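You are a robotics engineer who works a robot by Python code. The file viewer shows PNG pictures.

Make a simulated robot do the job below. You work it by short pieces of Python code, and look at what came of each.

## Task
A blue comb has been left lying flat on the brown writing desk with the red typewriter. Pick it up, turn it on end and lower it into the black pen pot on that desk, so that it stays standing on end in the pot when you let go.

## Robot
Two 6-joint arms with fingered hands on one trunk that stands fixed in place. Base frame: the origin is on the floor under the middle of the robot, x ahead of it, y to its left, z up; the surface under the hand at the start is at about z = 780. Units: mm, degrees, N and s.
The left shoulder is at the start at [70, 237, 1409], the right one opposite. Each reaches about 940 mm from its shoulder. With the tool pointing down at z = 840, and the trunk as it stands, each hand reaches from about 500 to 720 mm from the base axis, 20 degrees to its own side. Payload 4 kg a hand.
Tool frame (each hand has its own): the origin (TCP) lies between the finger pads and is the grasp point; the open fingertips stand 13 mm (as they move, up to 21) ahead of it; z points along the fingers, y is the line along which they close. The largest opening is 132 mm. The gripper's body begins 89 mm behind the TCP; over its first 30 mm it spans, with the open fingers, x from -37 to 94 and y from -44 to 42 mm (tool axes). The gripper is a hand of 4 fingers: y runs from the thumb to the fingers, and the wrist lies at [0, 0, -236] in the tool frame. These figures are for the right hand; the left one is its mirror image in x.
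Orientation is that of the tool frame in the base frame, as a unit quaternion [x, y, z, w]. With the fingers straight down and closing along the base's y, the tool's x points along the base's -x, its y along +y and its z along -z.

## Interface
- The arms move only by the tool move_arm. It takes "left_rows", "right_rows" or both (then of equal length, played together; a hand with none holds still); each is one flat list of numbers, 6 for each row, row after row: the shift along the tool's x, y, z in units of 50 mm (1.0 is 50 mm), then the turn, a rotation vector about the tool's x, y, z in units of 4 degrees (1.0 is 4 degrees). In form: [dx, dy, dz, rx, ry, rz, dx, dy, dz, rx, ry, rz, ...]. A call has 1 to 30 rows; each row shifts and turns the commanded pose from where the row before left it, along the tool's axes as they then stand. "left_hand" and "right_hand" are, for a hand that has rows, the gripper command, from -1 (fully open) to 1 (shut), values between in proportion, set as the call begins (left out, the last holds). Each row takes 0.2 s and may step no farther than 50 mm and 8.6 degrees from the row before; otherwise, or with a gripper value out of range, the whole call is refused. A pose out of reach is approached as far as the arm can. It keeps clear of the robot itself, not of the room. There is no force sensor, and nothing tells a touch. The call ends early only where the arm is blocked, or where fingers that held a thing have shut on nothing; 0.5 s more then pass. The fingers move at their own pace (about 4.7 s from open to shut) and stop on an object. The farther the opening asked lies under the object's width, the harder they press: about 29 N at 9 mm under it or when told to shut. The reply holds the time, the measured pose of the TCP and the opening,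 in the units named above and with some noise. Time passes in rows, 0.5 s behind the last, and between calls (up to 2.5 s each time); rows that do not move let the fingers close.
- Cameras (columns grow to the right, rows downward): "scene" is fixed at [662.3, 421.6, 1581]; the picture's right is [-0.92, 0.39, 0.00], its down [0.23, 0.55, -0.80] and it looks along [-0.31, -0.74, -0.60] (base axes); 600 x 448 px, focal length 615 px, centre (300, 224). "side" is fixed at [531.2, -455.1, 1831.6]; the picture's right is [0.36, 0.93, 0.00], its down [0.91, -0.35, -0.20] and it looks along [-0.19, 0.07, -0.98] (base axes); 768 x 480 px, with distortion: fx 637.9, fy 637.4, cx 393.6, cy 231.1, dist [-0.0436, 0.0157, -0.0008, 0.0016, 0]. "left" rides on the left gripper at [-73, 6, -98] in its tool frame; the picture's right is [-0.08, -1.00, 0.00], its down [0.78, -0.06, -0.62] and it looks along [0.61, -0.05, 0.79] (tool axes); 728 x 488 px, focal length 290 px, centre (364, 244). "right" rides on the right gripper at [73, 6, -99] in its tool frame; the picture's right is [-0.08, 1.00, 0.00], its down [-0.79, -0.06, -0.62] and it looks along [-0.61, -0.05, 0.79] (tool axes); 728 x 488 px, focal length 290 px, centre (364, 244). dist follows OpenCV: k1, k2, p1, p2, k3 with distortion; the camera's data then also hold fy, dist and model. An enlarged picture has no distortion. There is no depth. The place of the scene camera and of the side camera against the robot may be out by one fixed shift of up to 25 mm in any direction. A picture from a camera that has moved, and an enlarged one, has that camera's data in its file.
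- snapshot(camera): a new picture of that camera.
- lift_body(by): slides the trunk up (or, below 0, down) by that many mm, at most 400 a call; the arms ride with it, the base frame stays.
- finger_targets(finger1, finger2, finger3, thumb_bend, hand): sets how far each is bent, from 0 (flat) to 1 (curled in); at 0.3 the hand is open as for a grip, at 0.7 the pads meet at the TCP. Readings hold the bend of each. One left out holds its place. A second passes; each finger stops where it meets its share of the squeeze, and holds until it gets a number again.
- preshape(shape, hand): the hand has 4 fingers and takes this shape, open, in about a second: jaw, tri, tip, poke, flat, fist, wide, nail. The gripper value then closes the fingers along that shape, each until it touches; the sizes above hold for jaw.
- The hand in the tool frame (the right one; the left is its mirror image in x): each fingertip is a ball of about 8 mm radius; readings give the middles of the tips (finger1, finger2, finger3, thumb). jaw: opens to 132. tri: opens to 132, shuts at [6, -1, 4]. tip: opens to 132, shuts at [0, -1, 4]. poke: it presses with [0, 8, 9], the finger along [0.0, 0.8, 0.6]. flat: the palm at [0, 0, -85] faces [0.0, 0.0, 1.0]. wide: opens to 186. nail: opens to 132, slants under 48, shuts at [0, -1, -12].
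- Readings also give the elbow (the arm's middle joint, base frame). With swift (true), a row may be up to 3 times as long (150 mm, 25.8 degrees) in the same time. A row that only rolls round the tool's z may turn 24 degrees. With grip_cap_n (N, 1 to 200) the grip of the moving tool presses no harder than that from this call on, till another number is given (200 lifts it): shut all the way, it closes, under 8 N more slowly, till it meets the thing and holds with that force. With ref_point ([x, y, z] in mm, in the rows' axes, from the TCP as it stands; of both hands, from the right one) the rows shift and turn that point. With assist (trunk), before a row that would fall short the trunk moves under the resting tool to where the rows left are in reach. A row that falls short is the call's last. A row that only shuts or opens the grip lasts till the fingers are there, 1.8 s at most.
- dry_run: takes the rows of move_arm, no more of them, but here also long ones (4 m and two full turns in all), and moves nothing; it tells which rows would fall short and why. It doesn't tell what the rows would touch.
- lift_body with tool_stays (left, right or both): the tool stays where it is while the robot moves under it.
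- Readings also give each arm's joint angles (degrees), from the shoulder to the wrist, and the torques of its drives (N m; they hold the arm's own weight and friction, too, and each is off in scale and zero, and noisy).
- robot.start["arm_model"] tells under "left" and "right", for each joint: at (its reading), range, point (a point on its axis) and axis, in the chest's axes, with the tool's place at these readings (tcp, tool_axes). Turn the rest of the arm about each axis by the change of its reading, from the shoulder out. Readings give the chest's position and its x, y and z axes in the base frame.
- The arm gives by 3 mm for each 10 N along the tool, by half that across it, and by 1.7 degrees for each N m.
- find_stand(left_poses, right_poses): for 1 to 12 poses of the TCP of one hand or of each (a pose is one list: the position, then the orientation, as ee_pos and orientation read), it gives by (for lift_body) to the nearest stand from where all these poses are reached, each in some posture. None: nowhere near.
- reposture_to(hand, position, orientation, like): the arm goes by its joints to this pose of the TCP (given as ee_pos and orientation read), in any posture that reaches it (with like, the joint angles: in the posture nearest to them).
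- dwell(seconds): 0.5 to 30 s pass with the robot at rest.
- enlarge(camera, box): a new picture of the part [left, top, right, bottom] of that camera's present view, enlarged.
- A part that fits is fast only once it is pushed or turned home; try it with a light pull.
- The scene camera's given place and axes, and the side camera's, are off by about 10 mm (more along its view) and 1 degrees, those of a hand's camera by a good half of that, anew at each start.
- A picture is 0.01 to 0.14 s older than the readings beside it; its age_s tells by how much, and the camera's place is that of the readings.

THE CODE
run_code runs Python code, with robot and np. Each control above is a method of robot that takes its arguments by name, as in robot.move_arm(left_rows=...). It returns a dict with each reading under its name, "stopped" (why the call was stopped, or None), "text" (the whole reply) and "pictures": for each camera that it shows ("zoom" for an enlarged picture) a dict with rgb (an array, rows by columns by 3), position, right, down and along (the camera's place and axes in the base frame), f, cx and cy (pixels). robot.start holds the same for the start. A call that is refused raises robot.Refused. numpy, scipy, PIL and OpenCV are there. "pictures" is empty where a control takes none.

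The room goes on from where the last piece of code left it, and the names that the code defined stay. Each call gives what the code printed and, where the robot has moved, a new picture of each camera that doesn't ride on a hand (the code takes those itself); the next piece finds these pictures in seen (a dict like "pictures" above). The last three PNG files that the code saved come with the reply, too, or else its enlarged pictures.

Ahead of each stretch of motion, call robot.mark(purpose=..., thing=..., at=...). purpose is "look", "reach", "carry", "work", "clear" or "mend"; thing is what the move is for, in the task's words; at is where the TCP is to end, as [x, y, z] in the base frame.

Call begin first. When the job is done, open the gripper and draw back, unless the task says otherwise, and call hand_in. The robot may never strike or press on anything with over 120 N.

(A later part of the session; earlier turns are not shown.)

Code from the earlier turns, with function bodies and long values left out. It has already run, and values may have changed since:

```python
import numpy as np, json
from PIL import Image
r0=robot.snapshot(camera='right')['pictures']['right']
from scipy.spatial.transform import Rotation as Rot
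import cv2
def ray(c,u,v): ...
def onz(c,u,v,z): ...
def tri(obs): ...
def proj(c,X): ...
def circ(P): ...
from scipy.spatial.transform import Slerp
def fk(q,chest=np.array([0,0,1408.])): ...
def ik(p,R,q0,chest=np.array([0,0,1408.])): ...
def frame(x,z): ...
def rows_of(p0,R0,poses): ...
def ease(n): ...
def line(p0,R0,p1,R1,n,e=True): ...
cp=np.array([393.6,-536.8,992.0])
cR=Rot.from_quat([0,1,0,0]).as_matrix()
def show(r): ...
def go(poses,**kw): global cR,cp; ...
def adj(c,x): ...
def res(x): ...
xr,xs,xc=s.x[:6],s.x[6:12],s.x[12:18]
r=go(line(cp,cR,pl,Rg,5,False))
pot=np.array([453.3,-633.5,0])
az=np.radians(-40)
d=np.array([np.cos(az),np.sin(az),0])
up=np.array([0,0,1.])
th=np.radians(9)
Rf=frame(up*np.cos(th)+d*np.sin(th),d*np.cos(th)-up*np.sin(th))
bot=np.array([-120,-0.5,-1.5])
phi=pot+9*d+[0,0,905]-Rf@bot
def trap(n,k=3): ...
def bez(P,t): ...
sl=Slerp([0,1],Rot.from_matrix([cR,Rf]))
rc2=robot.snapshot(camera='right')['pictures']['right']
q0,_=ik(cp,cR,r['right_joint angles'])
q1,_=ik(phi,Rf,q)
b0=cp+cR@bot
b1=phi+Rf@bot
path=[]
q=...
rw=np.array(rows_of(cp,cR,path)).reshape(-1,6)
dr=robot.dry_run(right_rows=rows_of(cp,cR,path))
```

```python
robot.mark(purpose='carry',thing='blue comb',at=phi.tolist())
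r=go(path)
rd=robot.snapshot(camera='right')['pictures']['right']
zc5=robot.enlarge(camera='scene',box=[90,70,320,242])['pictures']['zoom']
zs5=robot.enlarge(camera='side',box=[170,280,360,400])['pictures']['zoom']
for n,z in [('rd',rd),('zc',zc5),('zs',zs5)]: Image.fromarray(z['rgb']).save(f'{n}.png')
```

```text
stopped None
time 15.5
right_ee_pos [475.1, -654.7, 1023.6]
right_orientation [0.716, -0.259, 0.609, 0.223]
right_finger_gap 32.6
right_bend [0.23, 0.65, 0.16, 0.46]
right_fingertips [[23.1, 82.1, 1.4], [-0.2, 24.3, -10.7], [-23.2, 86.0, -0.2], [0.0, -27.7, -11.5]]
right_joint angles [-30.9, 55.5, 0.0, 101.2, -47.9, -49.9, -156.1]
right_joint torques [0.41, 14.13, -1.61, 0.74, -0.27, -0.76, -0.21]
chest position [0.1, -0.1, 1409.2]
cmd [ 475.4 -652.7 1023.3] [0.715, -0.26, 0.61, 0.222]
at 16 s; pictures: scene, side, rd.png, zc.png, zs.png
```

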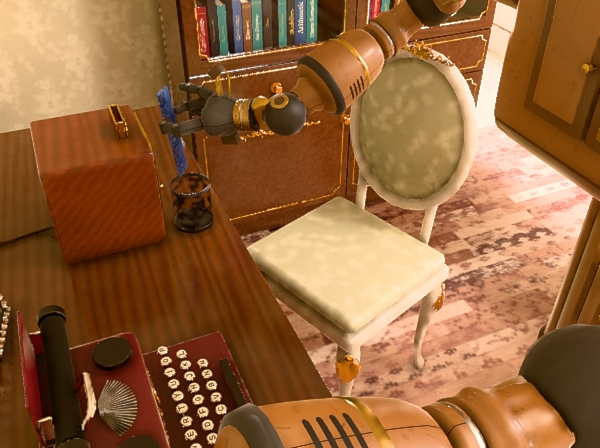

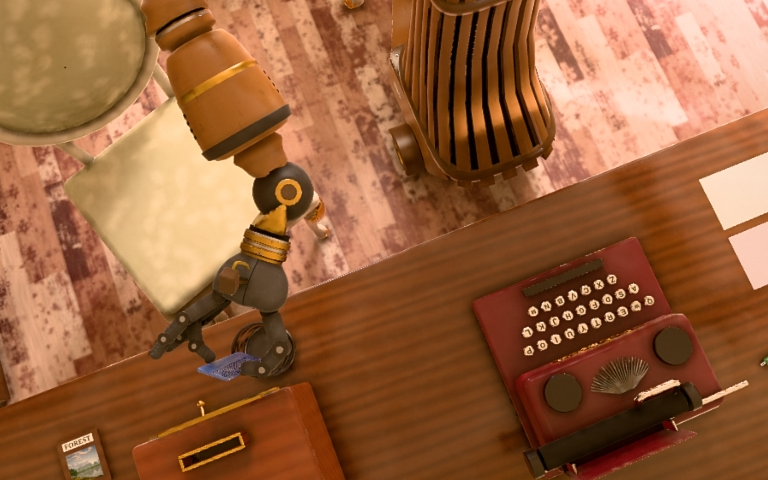

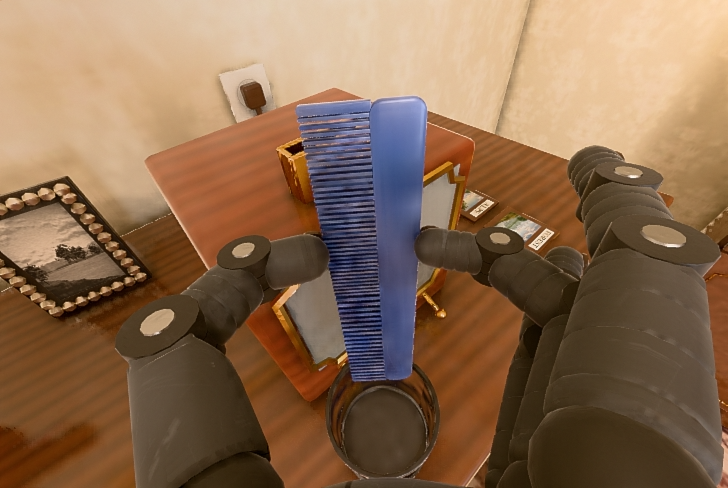

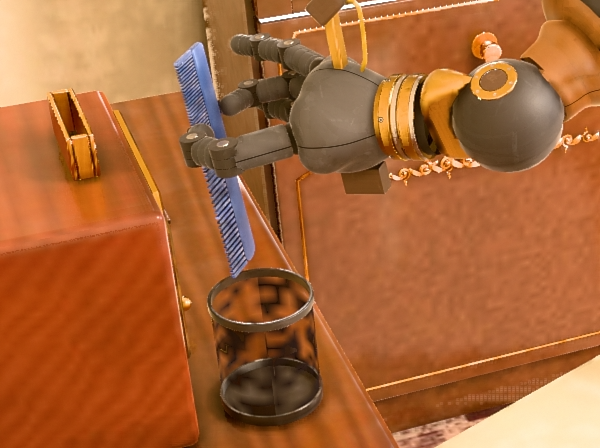

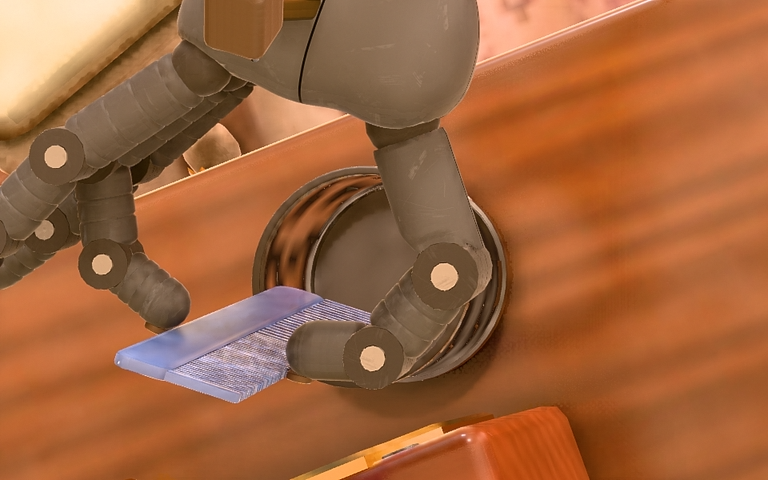

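```python
zr5=robot.enlarge(camera='right',box=[270,338,494,488])['pictures']['zoom'];Image.fromarray(zr5['rgb']).save('zr.png')
A_r,A_s,A_c=adj(rd,xr),adj(zs5,xs),adj(zc5,xc)
e_=np.cross(d,up)
def pc(X): return np.array([(X-pot)@d,(X-pot)@e_,X[2]])
for k,o in {'coarse root':[(A_r,386,380),(A_s,324,299)],'coarse tip':[(A_r,352,381),(A_c,235,277)],'fine tip':[(A_r,296,107),(A_s,238,402),(A_c,175,65)],'fine root':[(A_r,370,103),(A_s,167,372)]}.items():
    X,e=tri(o);print(k,X,e,'pot',pc(X),'tool',cR.T@(X-cp))
im=zr5['rgb'].copy()
for z,rad in ((880,41),(790,41)):
    P=np.array([pot+[rad*np.cos(a),rad*np.sin(a),z] for a in np.linspace(0,2*np.pi,40)])
    for a,b in proj(adj(zr5,xr),P): cv2.circle(im,(int(round(a)),int(round(b))),2,(0,255,0),-1)
Image.fromarray(im).save('zr.png')
```

```text
coarse root [ 457.7 -643.3  900.5] [1.6 1.6] pot [  9.7   4.6 900.5] tool [-124.4    4.1   -0.1]
coarse tip [ 472.5 -623.5  908.2] [2.1 2.1] pot [  8.3 -20.  908.2] tool [-117.   -20.5   -2.7]
fine tip [ 492.1 -641.4 1078.5] [2.5 0.8 1.9] pot [  34.8  -18.9 1078.5] tool [ 55.4 -19.4  -3.2]
fine root [ 476.5 -658.3 1076.5] [1.4 1.4] pot [  33.7    4.1 1076.5] tool [53.3  3.6 -3.9]
at 16 s; pictures: zr.png
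```

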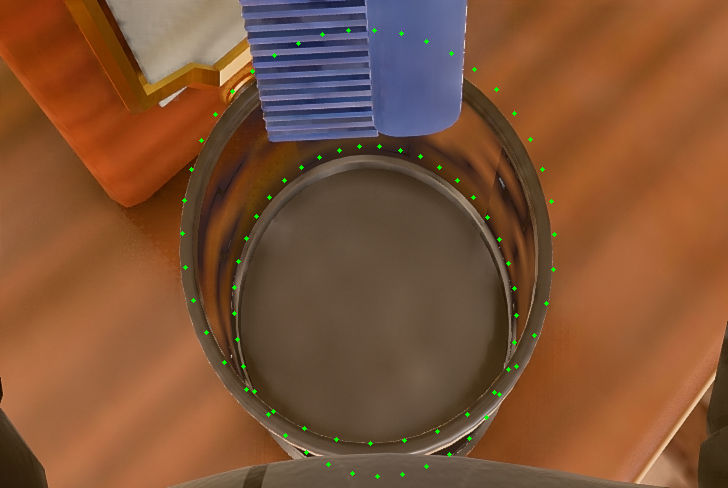

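```python
plo=pot+7*d+[0,0,784.5]-Rf@bot
robot.mark(purpose='carry',thing='blue comb',at=plo.tolist())
r=go(line(cp,cR,plo,Rf,11))
re_=robot.snapshot(camera='right')['pictures']['right']
zc6=robot.enlarge(camera='scene',box=[120,125,280,245])['pictures']['zoom']
zs6=robot.enlarge(camera='side',box=[190,295,350,395])['pictures']['zoom']
for n,z in [('rd',re_),('zc',zc6),('zs',zs6)]: Image.fromarray(z['rgb']).save(f'{n}.png')
```

```text
stopped None
time 18.1
right_ee_pos [472.3, -650.9, 905.5]
right_orientation [0.715, -0.259, 0.61, 0.222]
right_finger_gap 31.9
right_bend [0.23, 0.66, 0.16, 0.47]
right_fingertips [[23.1, 82.1, 1.4], [-0.2, 22.8, -11.5], [-23.2, 86.0, -0.2], [-0.1, -27.5, -10.7]]
right_joint angles [-18.4, 35.4, 0.0, 78.4, -76.8, -35.8, -144.3]
right_joint torques [-0.38, 11.79, -1.36, 1.49, 0.21, -0.53, -0.28]
chest position [0.1, 1.2, 1407.8]
cmd [ 473.9 -651.4  902.8] [0.715, -0.26, 0.61, 0.222]
at 18 s; pictures: scene, side, rd.png, zc.png, zs.png
```

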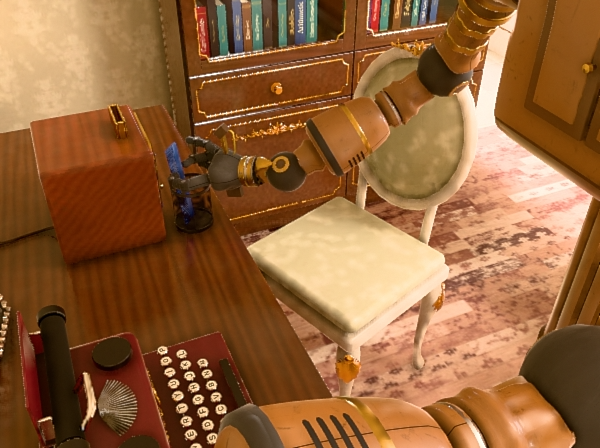

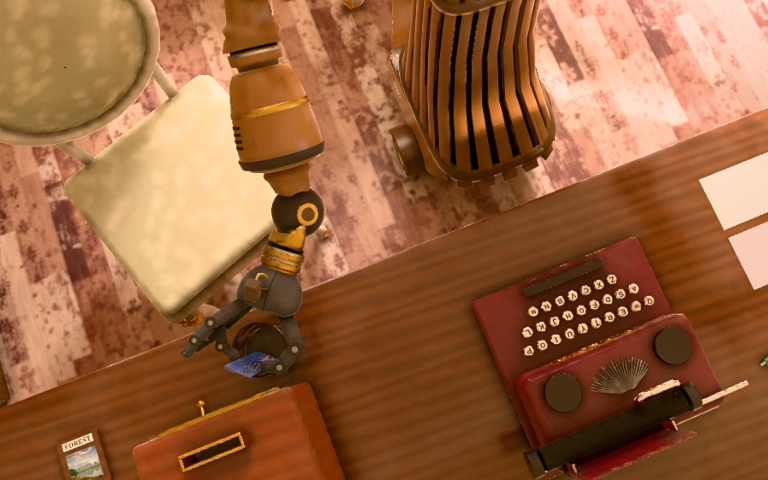

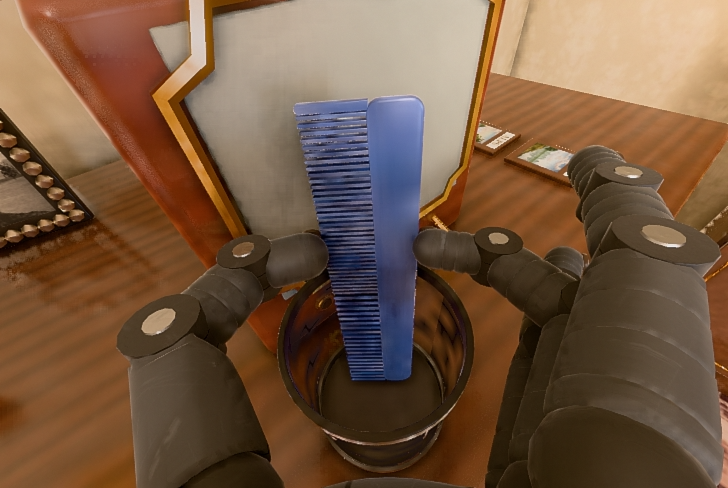

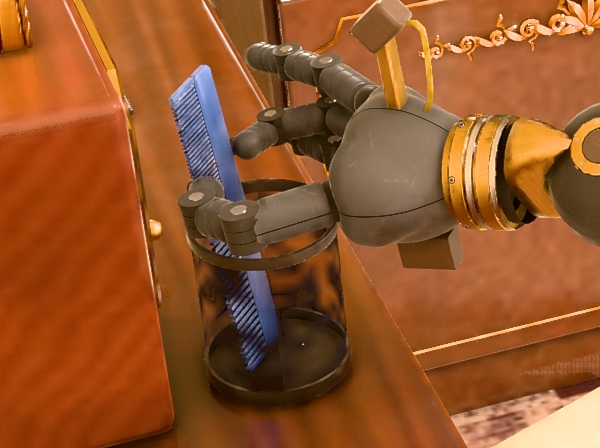

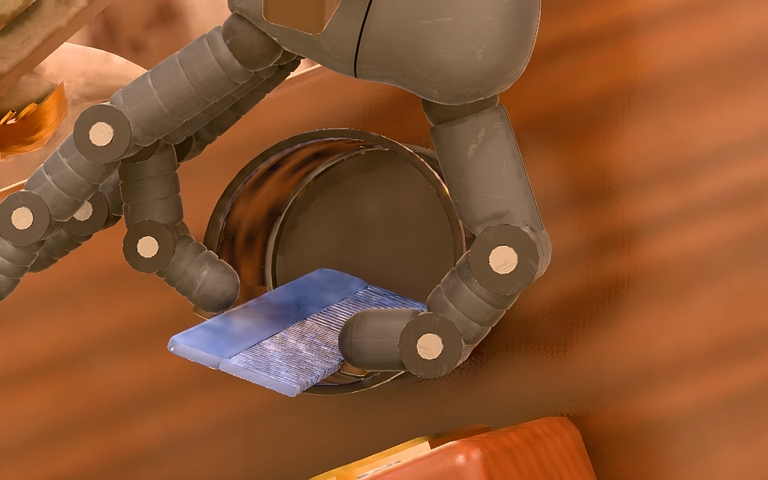

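```python
robot.mark(purpose='clear',thing='blue comb',at=cp.tolist())
r=go([(cp,cR)],right_hand=0.12)
rf=robot.snapshot(camera='right')['pictures']['right']
zc7=robot.enlarge(camera='scene',box=[120,125,280,245])['pictures']['zoom']
zs7=robot.enlarge(camera='side',box=[190,295,350,395])['pictures']['zoom']
for n,z in [('rd',rf),('zc',zc7),('zs',zs7)]: Image.fromarray(z['rgb']).save(f'{n}.png')
```

```text
stopped None
time 19.6
right_ee_pos [473.3, -651.0, 903.5]
right_orientation [0.715, -0.259, 0.61, 0.223]
right_finger_gap 57.8
right_bend [0.02, 0.54, 0.02, 0.42]
right_fingertips [[23.1, 101.9, -11.5], [0.5, 36.7, -3.9], [-23.1, 101.6, -9.2], [0.3, -37.4, -4.9]]
right_joint angles [-18.3, 35.3, 0.0, 78.2, -76.9, -35.8, -144.3]
right_joint torques [0.58, 12.98, -1.45, 1.74, -0.01, -1.09, -0.21]
chest position [1.9, -0.2, 1408.0]
cmd [ 473.9 -651.4  902.8] [0.715, -0.26, 0.61, 0.222]
at 20 s; pictures: scene, side, rd.png, zc.png, zs.png
```

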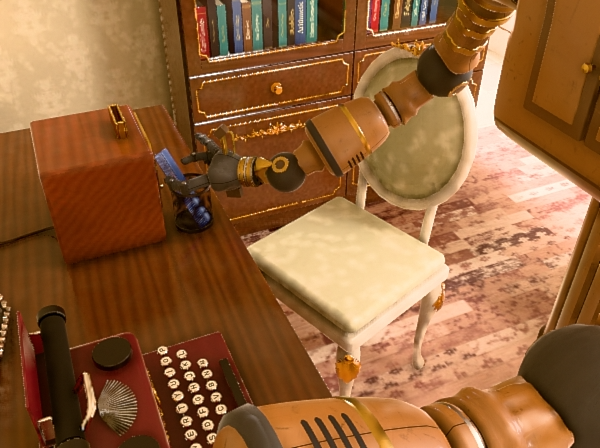

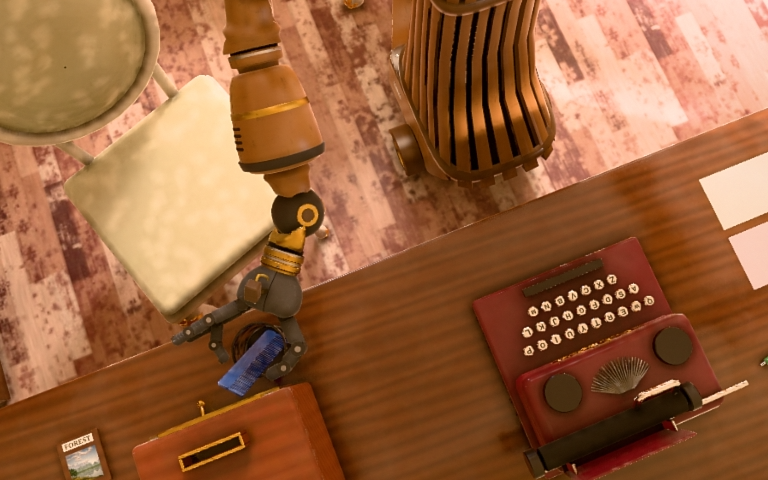

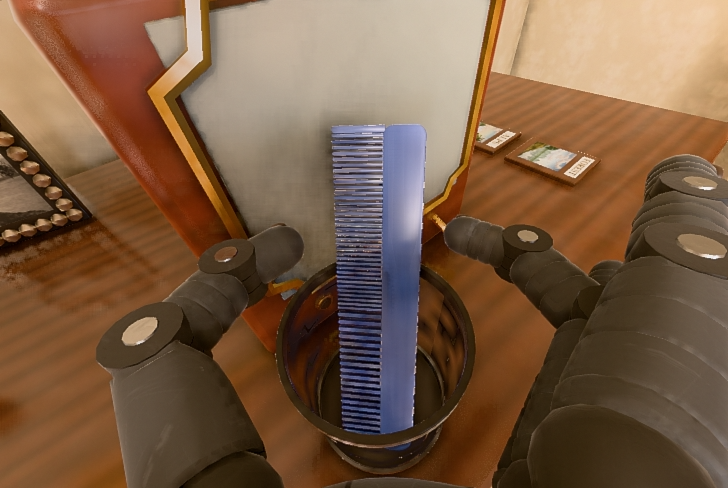

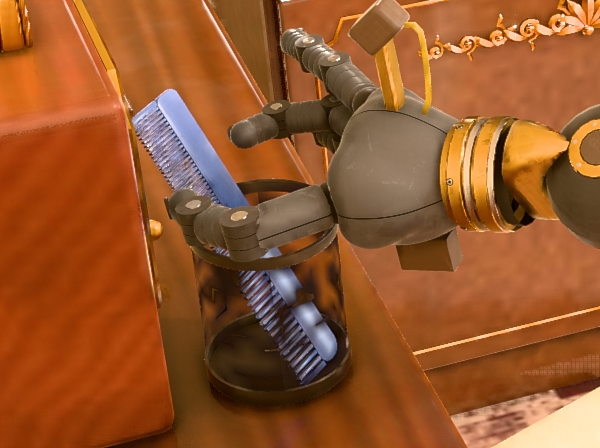

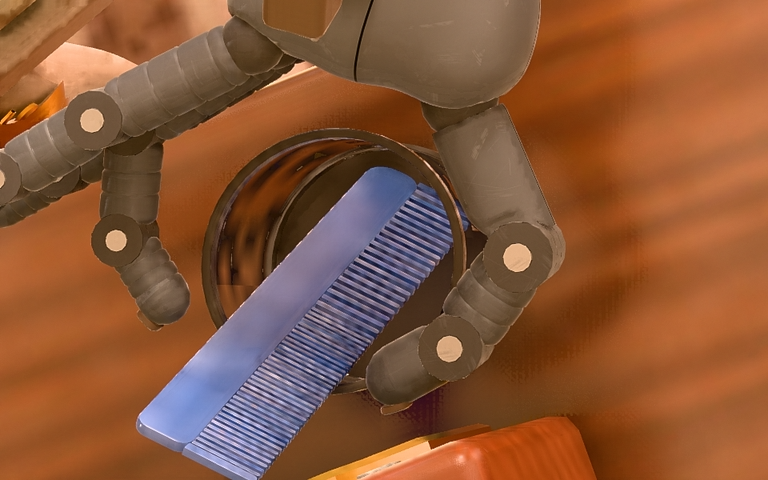

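```python
zs8=robot.enlarge(camera='side',box=[185,312,335,406])['pictures']['zoom'];Image.fromarray(zs8['rgb']).save('zs.png')
A_r,A_s,A_c=adj(rf,xr),adj(zs7,xs),adj(zc7,xc)
PP={}
for k,o in {'coarse root':[(A_c,327,362),(A_s,418,183)],'coarse tip':[(A_s,470,222),(A_c,303,384)],'fine tip':[(A_r,332,127),(A_c,132,121)],'fine root':[(A_r,385,126),(A_s,186,449),(A_c,156,100)]}.items():
    X,e=tri(o);PP[k]=X;print(k,X,e,'pot',pc(X),'tool',cR.T@(X-cp))
for a,b in (('fine root','coarse root'),('fine tip','coarse tip')):
    v=PP[a]-PP[b];print(np.linalg.norm(v),np.degrees(np.arccos(v[2]/np.linalg.norm(v))))
print('case front',tri([(adj(rf,xr),148,91),(adj(r0,xr),287,346)]))
```

```text
coarse root [ 431.9 -614.1  789.6] [0.6 0.6] pot [-28.9  -1.1 789.6] tool [-120.6   -1.6  -37.8]
coarse tip [ 450.1 -602.1  787.7] [0. 0.] pot [-22.6 -22.1 787.7] tool [-121.5  -22.6  -31.3]
fine tip [ 510.8 -664.6  936.2] [2.5 2.5] pot [ 64.1 -13.1 936.2] tool [ 38.8 -13.6  31.1]
fine root [ 493.8 -680.2  936.5] [2.6 0.4 2.8] pot [ 61.1   9.8 936.5] tool [38.6  9.3 28.1]
172.6176459371342 31.668679606954157
172.19382124645298 30.403304480815166
case front (array([ 515.1, -607.7,  965.3]), array([2.1, 2.1]))
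at 20 s; pictures: zs.png
```

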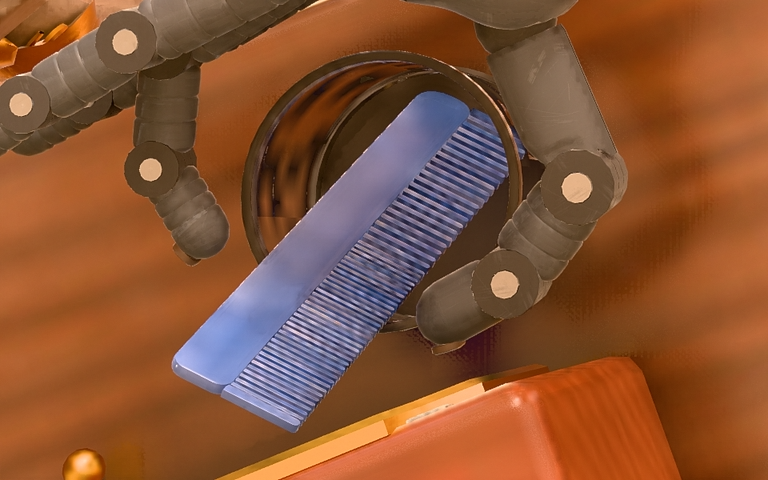

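```python
pe=cp-110*d+[0,0,75]
path=line(cp,cR,pe,Rf,11)
dr=robot.dry_run(right_rows=rows_of(cp,cR,path));print(dr['text'])
if dr['text'].startswith('every row'):
    robot.mark(purpose='clear',thing='blue comb',at=pe.tolist())
    r=go(path,right_hand=-1)
    rg_=robot.snapshot(camera='right')['pictures']['right']
    zc9=robot.enlarge(camera='scene',box=[120,125,280,245])['pictures']['zoom']
    zs9=robot.enlarge(camera='side',box=[205,305,325,395])['pictures']['zoom']
    for n,z in [('rd',rg_),('zc',zc9),('zs',zs9)]: Image.fromarray(z['rgb']).save(f'{n}.png')
```

```text
every row is in reach
right fingertips at the last pose, as now bent (base frame): [[319.0, -655.0, 1003.0], [363.0, -607.0, 979.0], [315.0, -650.0, 957.0], [411.0, -549.0, 979.0]]
stopped None
time 22.9
right_ee_pos [390.0, -580.6, 977.1]
right_orientation [0.715, -0.259, 0.61, 0.223]
right_finger_gap 131.2
right_bend [0.01, 0.3, 0.01, 0.31]
right_fingertips [[22.8, 101.7, -12.1], [0.5, 73.7, 5.2], [-23.7, 102.9, -12.6], [-0.5, -74.7, 2.8]]
right_joint angles [-41.2, 43.7, 0.0, 108.3, -63.1, -54.1, -153.1]
right_joint torques [-2.64, 9.74, -1.48, 1.48, -0.18, -0.87, -0.24]
chest position [1.6, -0.2, 1408.0]
cmd [ 389.6 -580.7  977.8] [0.715, -0.26, 0.61, 0.222]
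at 23 s; pictures: scene, side, rd.png, zc.png, zs.png
```

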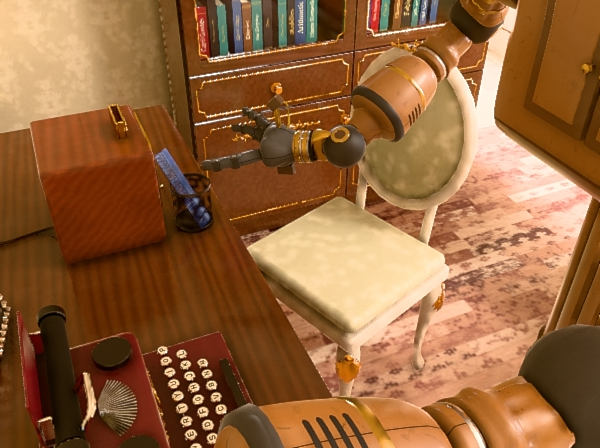

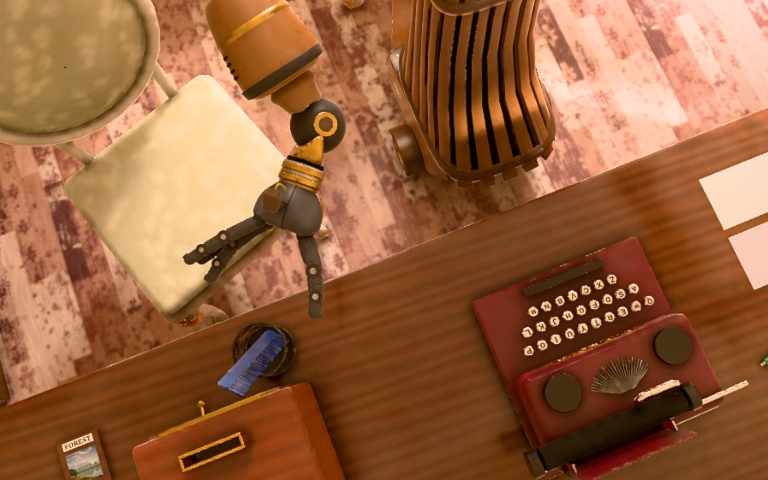

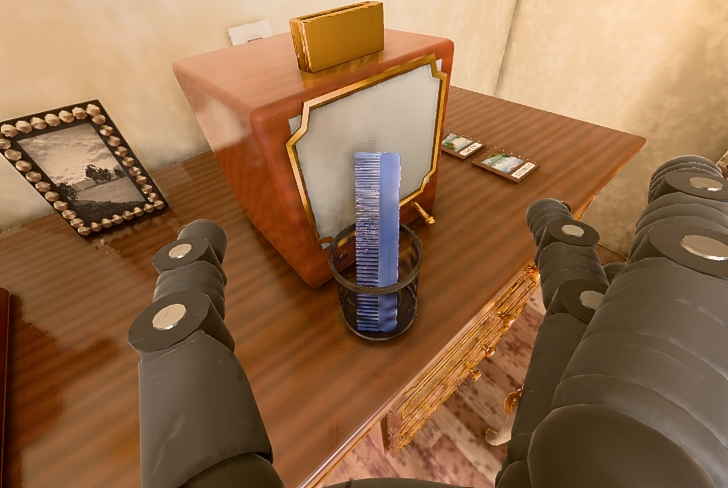

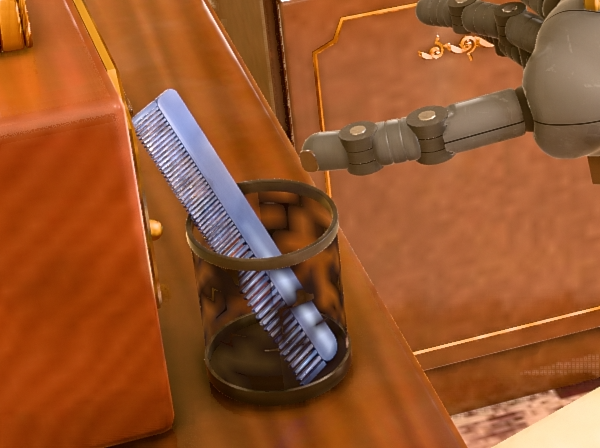

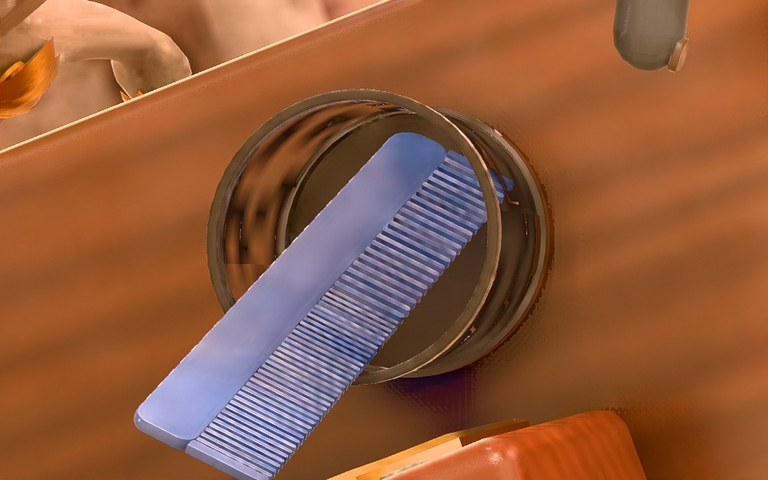

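Request:
hand_in()

```text
Handed in.
```

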